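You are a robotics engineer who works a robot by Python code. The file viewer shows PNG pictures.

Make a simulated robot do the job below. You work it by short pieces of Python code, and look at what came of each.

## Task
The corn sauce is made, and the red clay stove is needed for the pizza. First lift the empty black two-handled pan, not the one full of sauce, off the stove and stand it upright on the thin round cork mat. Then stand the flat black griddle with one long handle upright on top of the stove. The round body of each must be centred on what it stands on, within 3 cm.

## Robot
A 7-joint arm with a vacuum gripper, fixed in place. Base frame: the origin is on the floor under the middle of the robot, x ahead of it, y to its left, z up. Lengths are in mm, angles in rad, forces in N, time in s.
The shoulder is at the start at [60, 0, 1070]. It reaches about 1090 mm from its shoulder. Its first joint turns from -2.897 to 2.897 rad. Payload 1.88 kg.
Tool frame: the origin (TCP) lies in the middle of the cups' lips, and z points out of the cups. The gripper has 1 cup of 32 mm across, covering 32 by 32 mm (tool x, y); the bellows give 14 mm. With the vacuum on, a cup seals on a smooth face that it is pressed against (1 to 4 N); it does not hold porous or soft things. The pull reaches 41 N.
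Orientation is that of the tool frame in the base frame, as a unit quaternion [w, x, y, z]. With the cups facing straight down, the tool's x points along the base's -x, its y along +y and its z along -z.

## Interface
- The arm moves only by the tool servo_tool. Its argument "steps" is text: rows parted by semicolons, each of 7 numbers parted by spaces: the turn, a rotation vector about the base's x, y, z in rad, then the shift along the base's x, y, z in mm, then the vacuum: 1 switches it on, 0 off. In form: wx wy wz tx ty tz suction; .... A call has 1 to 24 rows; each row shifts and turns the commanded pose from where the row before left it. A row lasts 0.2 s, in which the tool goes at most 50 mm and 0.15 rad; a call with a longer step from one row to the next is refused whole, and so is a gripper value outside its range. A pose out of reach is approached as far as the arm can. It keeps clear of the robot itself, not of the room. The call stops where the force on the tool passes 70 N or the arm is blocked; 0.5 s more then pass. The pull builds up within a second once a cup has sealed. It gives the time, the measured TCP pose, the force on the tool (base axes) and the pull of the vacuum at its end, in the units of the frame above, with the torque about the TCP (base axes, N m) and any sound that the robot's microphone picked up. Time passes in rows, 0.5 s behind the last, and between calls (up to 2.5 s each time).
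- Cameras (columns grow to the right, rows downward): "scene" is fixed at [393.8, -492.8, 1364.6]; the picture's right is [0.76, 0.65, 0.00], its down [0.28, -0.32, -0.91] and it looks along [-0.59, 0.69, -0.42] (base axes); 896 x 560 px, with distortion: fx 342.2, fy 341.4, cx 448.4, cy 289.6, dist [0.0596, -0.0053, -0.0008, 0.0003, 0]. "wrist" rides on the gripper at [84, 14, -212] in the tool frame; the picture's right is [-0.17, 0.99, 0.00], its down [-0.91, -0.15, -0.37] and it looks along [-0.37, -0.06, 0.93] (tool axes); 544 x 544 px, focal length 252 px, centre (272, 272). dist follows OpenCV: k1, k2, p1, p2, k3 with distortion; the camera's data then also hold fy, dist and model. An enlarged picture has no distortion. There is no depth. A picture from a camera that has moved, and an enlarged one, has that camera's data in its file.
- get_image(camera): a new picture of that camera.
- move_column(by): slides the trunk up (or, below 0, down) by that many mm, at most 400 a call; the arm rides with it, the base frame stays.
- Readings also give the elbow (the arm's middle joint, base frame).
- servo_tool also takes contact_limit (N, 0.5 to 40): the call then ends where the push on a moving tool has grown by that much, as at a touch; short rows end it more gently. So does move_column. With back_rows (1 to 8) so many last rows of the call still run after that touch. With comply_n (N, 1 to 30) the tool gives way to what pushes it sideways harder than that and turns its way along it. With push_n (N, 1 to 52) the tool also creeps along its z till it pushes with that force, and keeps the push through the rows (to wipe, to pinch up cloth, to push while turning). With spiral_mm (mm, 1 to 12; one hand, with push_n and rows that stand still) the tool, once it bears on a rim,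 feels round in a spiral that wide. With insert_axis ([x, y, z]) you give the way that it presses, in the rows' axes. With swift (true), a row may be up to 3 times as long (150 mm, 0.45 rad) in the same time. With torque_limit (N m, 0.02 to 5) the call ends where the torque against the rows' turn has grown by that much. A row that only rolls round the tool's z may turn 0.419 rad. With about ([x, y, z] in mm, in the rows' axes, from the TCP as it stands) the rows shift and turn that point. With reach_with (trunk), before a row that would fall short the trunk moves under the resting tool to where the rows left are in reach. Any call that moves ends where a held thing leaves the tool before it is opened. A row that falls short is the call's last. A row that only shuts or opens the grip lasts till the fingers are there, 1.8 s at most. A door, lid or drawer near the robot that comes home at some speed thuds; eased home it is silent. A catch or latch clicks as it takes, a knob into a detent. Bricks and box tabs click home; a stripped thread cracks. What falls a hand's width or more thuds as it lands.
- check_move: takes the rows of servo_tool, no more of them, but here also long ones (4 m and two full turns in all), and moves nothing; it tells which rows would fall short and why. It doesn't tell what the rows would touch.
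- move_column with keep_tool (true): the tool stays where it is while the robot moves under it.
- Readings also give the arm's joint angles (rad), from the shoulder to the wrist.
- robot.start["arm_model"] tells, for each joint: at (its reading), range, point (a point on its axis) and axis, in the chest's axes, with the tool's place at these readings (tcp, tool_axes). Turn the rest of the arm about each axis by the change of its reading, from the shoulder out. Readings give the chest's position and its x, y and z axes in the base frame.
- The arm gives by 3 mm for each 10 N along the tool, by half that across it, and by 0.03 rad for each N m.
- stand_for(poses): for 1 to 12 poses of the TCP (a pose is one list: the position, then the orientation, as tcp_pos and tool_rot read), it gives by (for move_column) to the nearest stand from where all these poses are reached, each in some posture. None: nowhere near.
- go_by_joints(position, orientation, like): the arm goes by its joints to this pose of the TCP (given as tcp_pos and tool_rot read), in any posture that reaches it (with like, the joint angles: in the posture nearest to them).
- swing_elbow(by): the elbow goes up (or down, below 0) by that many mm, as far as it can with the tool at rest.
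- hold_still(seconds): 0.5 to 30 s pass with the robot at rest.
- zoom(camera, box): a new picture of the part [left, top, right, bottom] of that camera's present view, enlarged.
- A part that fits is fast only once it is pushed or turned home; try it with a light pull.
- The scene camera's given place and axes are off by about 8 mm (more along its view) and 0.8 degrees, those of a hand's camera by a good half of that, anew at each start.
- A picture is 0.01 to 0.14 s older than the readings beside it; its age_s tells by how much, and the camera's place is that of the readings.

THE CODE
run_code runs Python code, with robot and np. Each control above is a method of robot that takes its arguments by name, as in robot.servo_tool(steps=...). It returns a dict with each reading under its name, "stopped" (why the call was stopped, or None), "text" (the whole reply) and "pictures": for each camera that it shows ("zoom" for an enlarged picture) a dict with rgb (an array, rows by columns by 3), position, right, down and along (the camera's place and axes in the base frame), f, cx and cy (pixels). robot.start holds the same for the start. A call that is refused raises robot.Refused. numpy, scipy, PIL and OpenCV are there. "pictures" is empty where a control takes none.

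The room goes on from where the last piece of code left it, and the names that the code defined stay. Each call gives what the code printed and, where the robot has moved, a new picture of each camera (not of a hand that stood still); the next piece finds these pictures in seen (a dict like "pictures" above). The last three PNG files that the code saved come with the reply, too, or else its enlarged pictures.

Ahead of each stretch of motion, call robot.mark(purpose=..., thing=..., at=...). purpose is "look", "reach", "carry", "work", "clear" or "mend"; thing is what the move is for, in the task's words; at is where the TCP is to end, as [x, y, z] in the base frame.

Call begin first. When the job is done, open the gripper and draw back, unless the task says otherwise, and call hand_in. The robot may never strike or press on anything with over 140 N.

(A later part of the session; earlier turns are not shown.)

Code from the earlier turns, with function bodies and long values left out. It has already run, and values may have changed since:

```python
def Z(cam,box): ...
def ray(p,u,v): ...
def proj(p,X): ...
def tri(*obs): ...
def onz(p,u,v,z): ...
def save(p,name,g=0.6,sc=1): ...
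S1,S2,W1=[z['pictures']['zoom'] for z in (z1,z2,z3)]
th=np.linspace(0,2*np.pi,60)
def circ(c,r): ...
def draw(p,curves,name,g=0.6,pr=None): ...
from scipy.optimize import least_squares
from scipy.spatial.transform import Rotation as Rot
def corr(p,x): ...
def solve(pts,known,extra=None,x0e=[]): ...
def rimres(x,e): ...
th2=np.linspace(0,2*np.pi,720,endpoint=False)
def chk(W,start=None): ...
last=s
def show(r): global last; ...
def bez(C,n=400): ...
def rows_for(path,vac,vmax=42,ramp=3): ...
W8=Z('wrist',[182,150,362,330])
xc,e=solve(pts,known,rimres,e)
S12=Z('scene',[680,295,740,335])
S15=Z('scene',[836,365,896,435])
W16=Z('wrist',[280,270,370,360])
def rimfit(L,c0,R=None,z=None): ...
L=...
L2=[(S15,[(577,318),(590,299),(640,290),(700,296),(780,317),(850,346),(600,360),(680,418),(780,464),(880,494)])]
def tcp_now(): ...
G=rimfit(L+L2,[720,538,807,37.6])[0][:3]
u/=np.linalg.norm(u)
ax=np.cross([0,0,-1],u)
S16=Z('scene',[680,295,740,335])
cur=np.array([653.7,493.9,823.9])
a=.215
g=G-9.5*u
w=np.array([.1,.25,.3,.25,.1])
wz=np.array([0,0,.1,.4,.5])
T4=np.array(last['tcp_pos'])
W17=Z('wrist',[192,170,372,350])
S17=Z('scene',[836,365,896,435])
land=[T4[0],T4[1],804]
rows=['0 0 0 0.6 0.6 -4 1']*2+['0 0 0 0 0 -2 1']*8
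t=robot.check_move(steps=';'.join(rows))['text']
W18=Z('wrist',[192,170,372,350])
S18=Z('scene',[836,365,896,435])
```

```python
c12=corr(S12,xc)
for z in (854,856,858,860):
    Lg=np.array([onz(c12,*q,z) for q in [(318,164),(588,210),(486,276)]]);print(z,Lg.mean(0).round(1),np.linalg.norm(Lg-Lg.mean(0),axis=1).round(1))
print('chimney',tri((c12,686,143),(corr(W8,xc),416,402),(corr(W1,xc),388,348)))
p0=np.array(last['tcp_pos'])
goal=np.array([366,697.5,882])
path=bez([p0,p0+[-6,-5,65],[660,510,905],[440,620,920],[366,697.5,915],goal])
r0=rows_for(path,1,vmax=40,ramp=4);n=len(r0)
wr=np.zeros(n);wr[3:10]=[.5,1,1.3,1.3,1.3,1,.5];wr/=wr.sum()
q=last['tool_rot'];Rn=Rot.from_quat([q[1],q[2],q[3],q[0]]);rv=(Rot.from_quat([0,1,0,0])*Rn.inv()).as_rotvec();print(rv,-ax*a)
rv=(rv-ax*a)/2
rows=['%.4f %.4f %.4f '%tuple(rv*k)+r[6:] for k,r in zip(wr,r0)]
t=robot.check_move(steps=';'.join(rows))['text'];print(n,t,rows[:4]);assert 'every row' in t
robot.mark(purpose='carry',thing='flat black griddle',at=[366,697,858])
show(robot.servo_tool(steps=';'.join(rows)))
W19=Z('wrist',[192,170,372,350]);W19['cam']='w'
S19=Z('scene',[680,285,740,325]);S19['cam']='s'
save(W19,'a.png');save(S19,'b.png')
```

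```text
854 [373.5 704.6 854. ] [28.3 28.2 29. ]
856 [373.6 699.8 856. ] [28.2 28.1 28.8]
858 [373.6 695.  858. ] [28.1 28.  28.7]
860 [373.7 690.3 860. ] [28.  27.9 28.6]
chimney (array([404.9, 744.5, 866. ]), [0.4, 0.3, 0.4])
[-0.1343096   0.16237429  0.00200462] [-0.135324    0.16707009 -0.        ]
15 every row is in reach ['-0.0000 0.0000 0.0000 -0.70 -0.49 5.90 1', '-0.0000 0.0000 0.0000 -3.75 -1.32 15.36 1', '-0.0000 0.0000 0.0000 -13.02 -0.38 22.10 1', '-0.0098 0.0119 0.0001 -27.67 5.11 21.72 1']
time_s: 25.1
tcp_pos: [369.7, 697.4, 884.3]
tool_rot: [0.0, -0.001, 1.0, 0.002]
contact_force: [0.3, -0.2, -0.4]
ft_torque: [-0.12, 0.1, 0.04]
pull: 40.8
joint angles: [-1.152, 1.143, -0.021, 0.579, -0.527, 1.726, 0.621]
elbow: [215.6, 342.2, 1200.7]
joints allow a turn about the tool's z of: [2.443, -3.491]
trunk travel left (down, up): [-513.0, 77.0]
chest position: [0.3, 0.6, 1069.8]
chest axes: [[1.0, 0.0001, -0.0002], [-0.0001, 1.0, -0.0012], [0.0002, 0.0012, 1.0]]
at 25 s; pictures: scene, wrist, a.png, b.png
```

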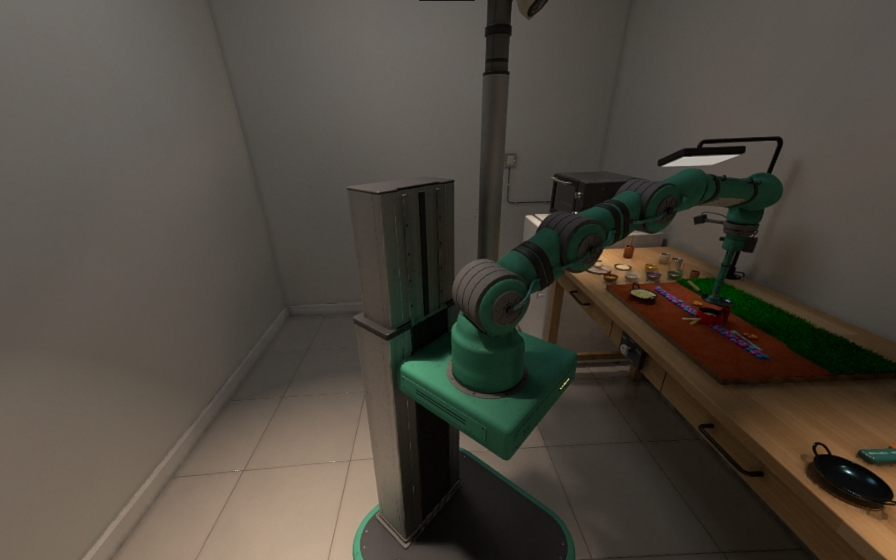

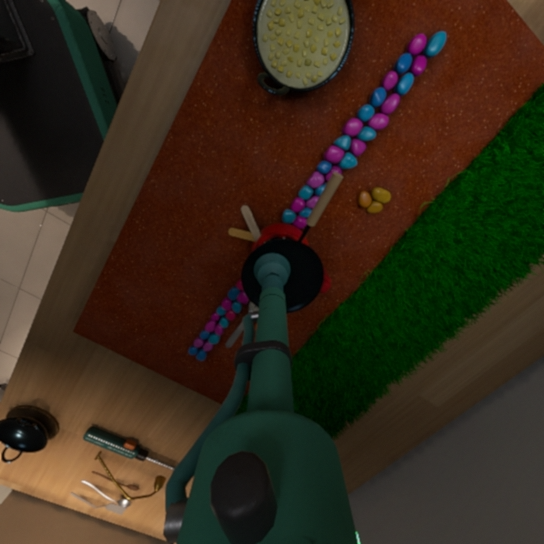

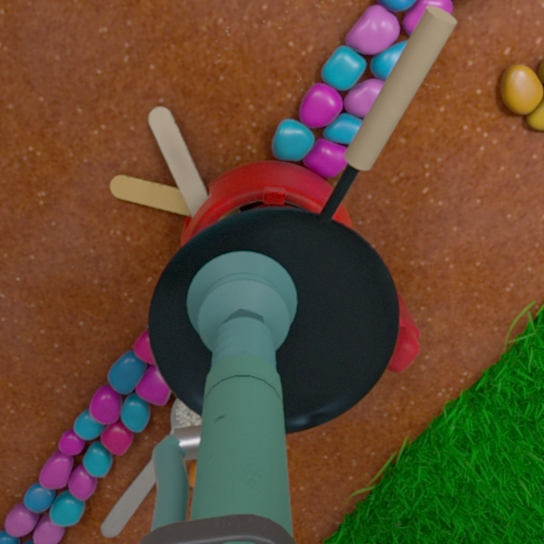

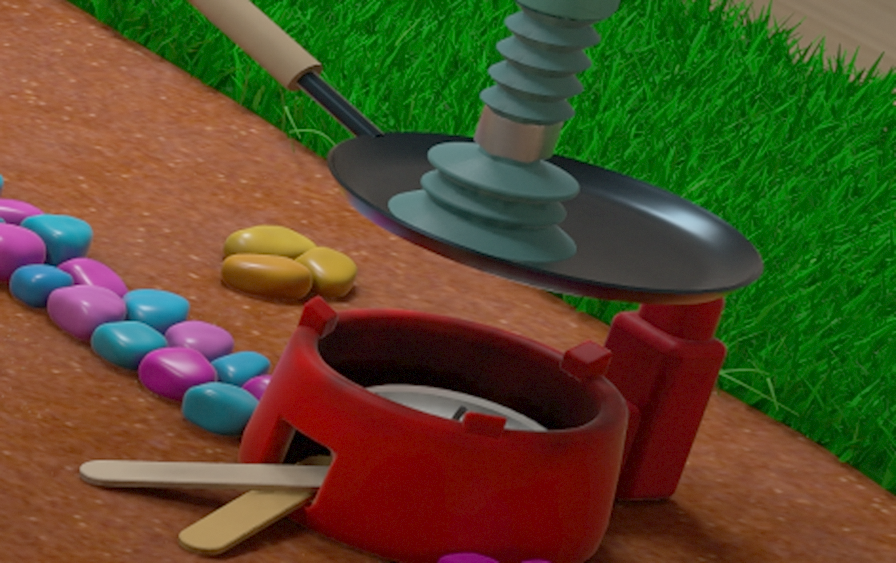

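```python
def tcirc(v,t=th2): return v[:3]+Rot.from_rotvec([v[4],v[5],0]).apply(v[3]*np.stack([np.cos(t),np.sin(t),0*t],1))
def rimfit2(L,c0):
    def res(v):
        r=[]
        for p,uv in L:
            q=proj(corr(p,xc),tcirc(v))
            for a in uv:
                d=np.linalg.norm(q-a,axis=1);j=d.argmin();t=q[(j+1)%len(q)]-q[j-1];t/=np.linalg.norm(t)
                w=np.array(a)-q[j];r.append((w[0]*t[1]-w[1]*t[0])/2)
        return r
    o=least_squares(res,c0,x_scale='jac');return o.x,round(o.cost,2)
Lw=(W19,[(149,320),(158,280),(185,241),(225,217),(270,208),(310,212),(360,237),(388,272),(400,315),(390,358),(360,400),(320,425),(292,432),(175,396),(156,360)])
Ls=(S19,[(328,162),(340,143),(400,132),(440,134),(570,157),(640,179),(700,207),(745,240),(763,268),(745,286),(690,295),(600,287),(500,262),(400,219),(345,185)])
v,c=rimfit2([Lw,Ls],[378,704,890,37.7,0,0]);print(v.round(3),c)
print('lugA',tri((corr(W19,xc),274,194),(corr(S19,xc),318,304)))
print('tcp now',W19['position']-[-84.2,13.7,212.9])
Lg=np.array([onz(c12,*q,854.3) for q in [(318,164),(588,210),(486,276)]]);print(Lg.round(1),Lg.mean(0))
for p,nm in ((W19,'a.png'),(S19,'b.png')): draw(corr(p,xc),[tcirc(v,th),circ([373.8,704,850.5],31.5)],nm)
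```

```text
[ 3.78325e+02  7.04389e+02  8.90439e+02  3.77340e+01 -4.00000e-02
  4.40000e-02] 6.62
lugA (array([346.6, 710.6, 855. ]), [0.2, 0.2])
tcp now [370.7 695.9 884.2]
[[346.3 711.8 854.3]
 [393.4 723.9 854.3]
 [380.9 675.9 854.3]] [373.53058166 703.84359286 854.3       ]
at 25 s; pictures: a.png, b.png
```

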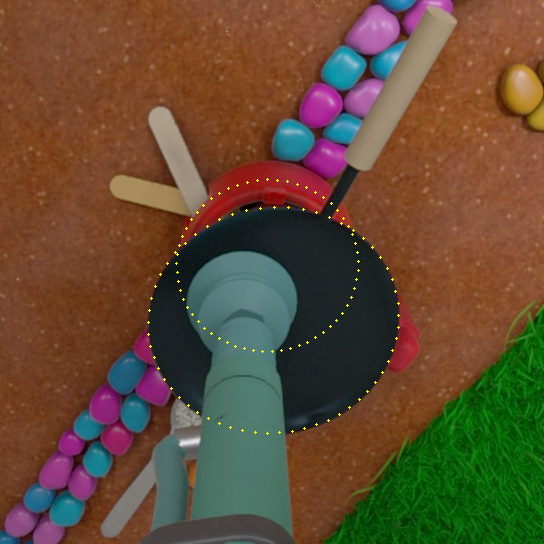

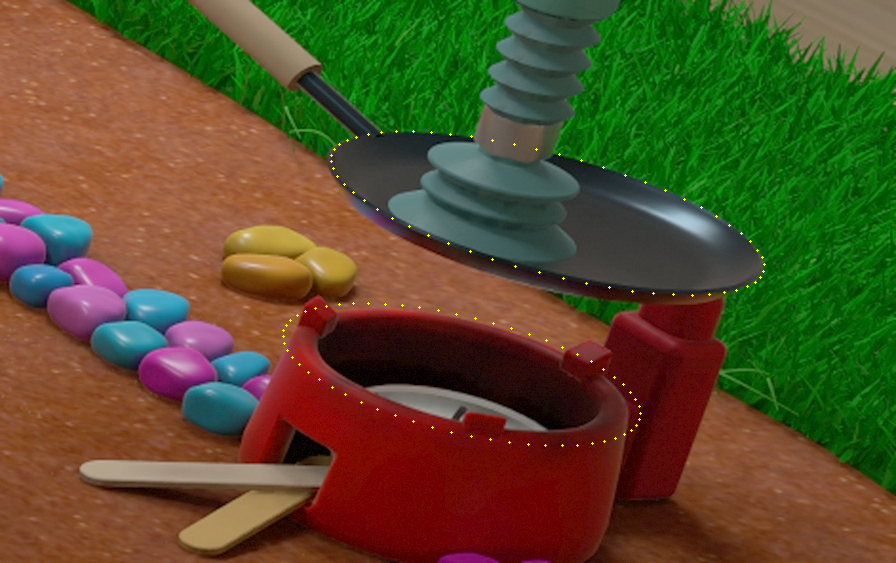

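```python
rows=['0.01 -0.011 0 -1.0 -0.25 -4.5 1']*4+['0 0 0 0 0 -3.5 1']+['0 0 0 0 0 -2 1']*8
t=robot.check_move(steps=';'.join(rows))['text'];print(t);assert 'every row' in t
robot.mark(purpose='carry',thing='flat black griddle',at=[366,695,855])
show(robot.servo_tool(steps=';'.join(rows),contact_limit=2.5))
W20=Z('wrist',[192,170,372,350]);W20['cam']='w'
S20=Z('scene',[680,290,740,330]);S20['cam']='s'
for p,nm in ((W20,'a.png'),(S20,'b.png')): draw(corr(p,xc),[circ([373.8,703.6,860],37.7)],nm)
```

```text
every row is in reach
time_s: 27.6
tcp_pos: [364.1, 696.7, 855.1]
tool_rot: [0.022, -0.002, 1.0, 0.019]
contact_force: [1.8, -0.7, 1.2]
ft_torque: [-0.11, 0.15, 0.02]
pull: 40.5
joint angles: [-1.169, 1.014, 0.099, 0.731, -0.454, 1.478, 0.747]
elbow: [202.6, 335.8, 1227.5]
joints allow a turn about the tool's z of: [2.269, -3.665]
trunk travel left (down, up): [-513.0, 77.0]
chest position: [0.1, 0.4, 1069.8]
chest axes: [[1.0, 0.0, 0.0], [0.0, 1.0, -0.001], [0.0, 0.001, 1.0]]
stopped in row 10: the force on the tool changed by as much as was asked; the commanded pose now lies on the row's line, as far along as the tool got
STOPPED stopped in row 10: the force on the tool changed by as much as was asked; the commanded pose now lies on the row's line, as far along as the tool got
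at 28 s; pictures: scene, wrist, a.png, b.png
```

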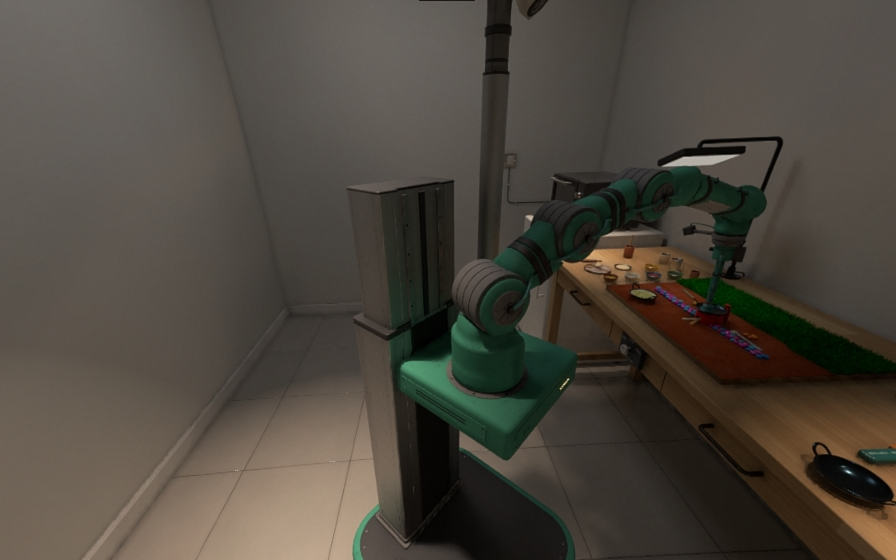

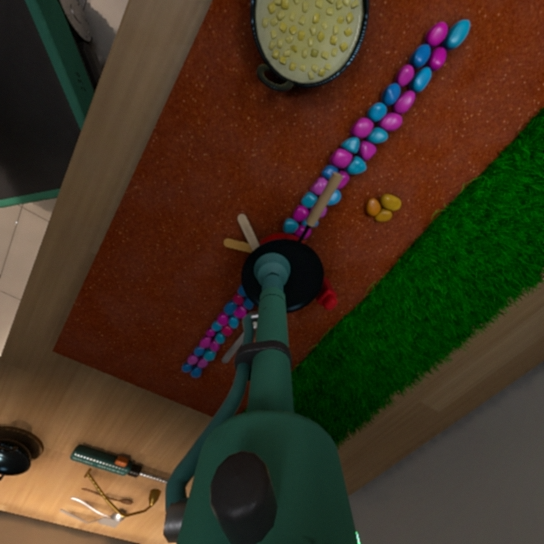

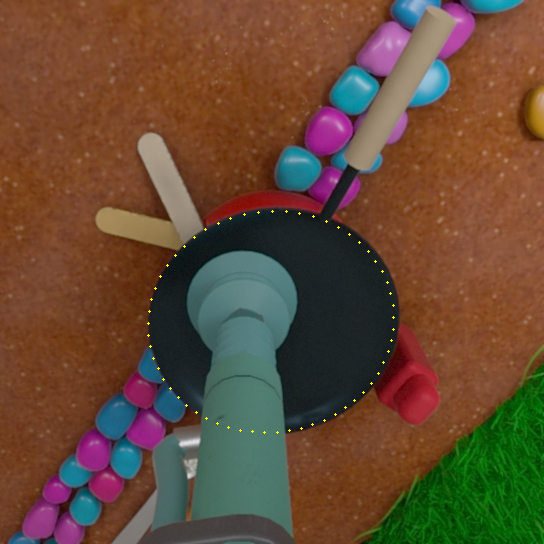

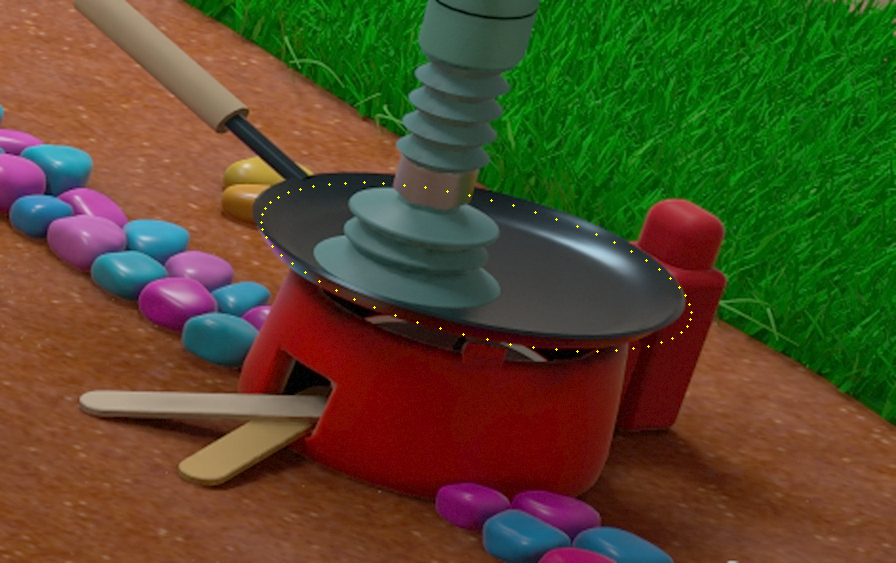

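```python
robot.mark(purpose='clear',thing='flat black griddle',at=[330,615,970])
show(robot.servo_tool(steps='0 0 0 0 0 0 0;0 0 0 0 0 0.5 0'))
assert last['pull']<2
p0=np.array(last['tcp_pos'])
rows=rows_for(bez([p0,p0+[-1,-2,55],[350,665,940],[330,615,970]]),0,vmax=38,ramp=3)
t=robot.check_move(steps=';'.join(rows))['text'];print(t,rows);assert 'every row' in t
show(robot.servo_tool(steps=';'.join(rows)))
W21=Z('wrist',[270,170,430,330]);W21['cam']='w'
S21=Z('scene',[680,290,740,330]);S21['cam']='s'
S22=Z('scene',[786,420,896,520]);S22['cam']='s'
for p,nm in ((W21,'a.png'),(S21,'b.png')): draw(corr(p,xc),[circ([373.8,703.6,861.5],37.7)],nm)
draw(corr(S22,xc),[circ(e[8:11],e[11]),circ(e[8:11]+[0,0,17],41)],'c.png')
```

```text
time_s: 28.7
tcp_pos: [363.8, 697.7, 857.0]
tool_rot: [0.022, -0.001, 1.0, 0.018]
contact_force: [-0.1, -0.7, 0.4]
ft_torque: [0.01, -0.02, -0.02]
pull: 0.0
joint angles: [-1.169, 1.019, 0.094, 0.724, -0.457, 1.487, 0.742]
elbow: [203.6, 333.2, 1223.0]
joints allow a turn about the tool's z of: [2.269, -3.665]
trunk travel left (down, up): [-513.0, 77.0]
chest position: [0.2, 1.5, 1069.2]
chest axes: [[1.0, 0.0, -0.0002], [0.0, 1.0, -0.0017], [0.0002, 0.0017, 1.0]]
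every row is in reach ['0 0 0 -0.20 -0.44 7.22 0', '0 0 0 -1.34 -3.11 18.97 0', '0 0 0 -4.96 -11.87 28.44 0', '0 0 0 -9.24 -22.53 26.58 0', '0 0 0 -9.55 -23.56 18.30 0', '0 0 0 -6.17 -15.35 9.93 0', '0 0 0 -2.34 -5.85 3.56 0']
time_s: 30.6
tcp_pos: [332.2, 613.1, 968.5]
tool_rot: [0.021, -0.001, 1.0, 0.02]
contact_force: [0.1, -0.2, -0.5]
ft_torque: [-0.01, 0.0, -0.01]
pull: 0.1
joint angles: [-1.166, 0.583, 0.19, 1.096, -0.442, 1.445, 0.756]
elbow: [169.2, 253.4, 1351.8]
joints allow a turn about the tool's z of: [2.269, -3.665]
trunk travel left (down, up): [-513.0, 77.0]
chest position: [0.1, 1.3, 1069.2]
chest axes: [[1.0, 0.0, -0.0001], [0.0, 1.0, -0.0016], [0.0001, 0.0016, 1.0]]
at 31 s; pictures: scene, wrist, a.png, b.png, c.png
```

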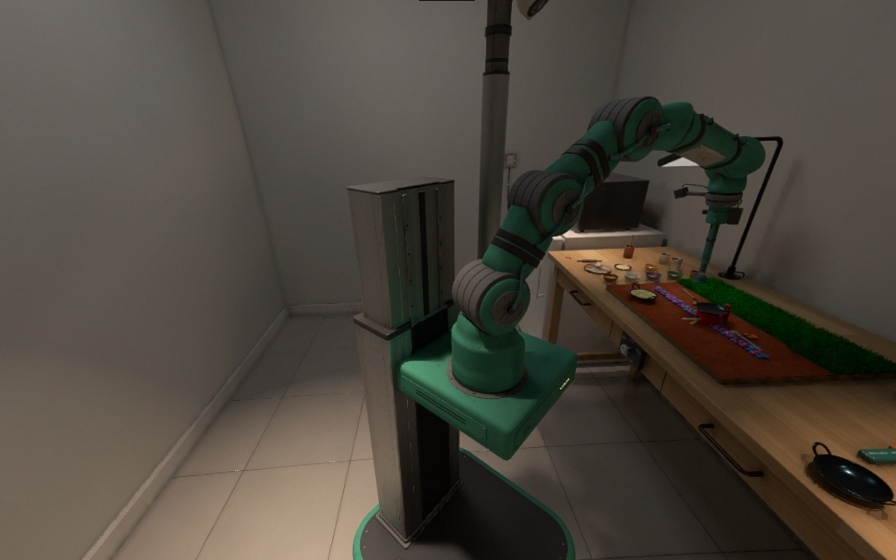

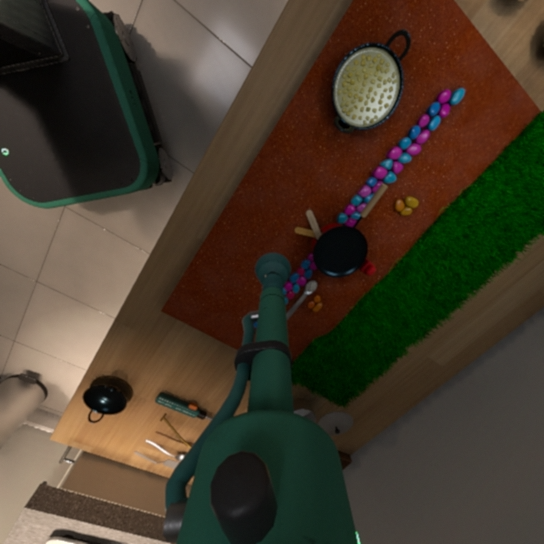

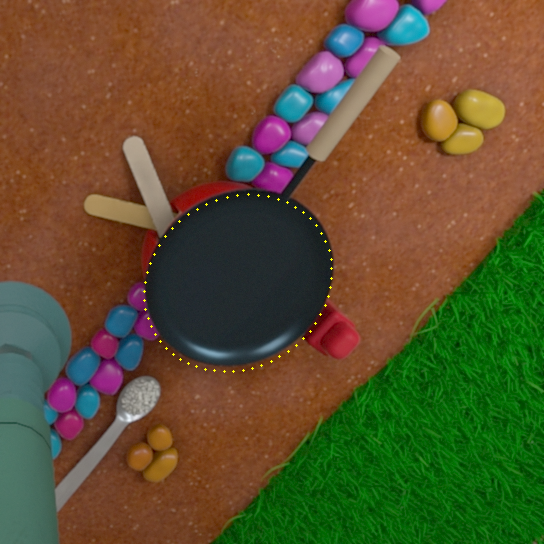

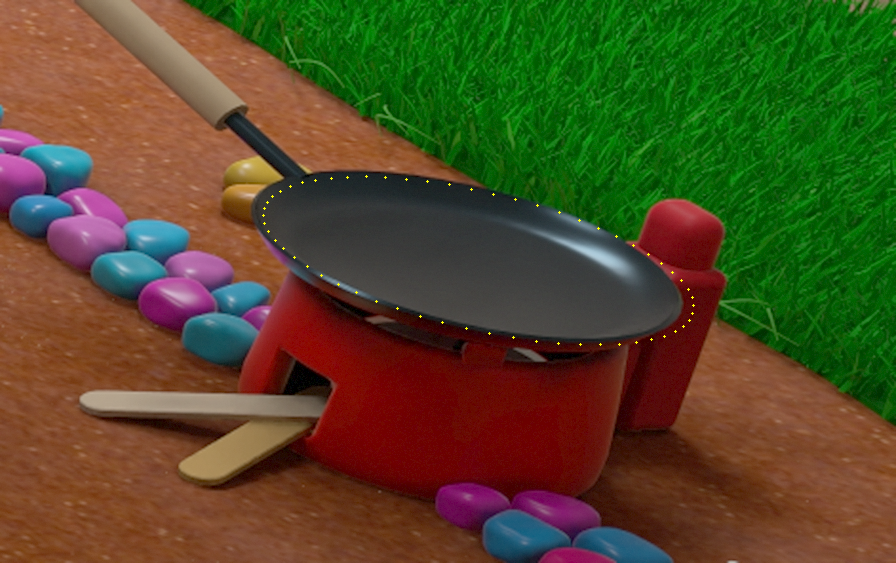

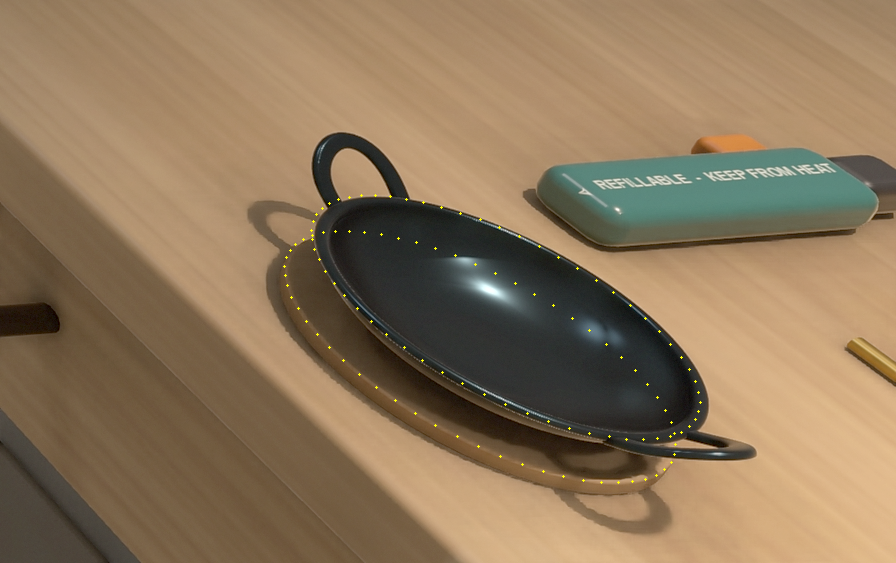

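Request:
hand_in()

```text
Handed in.
```

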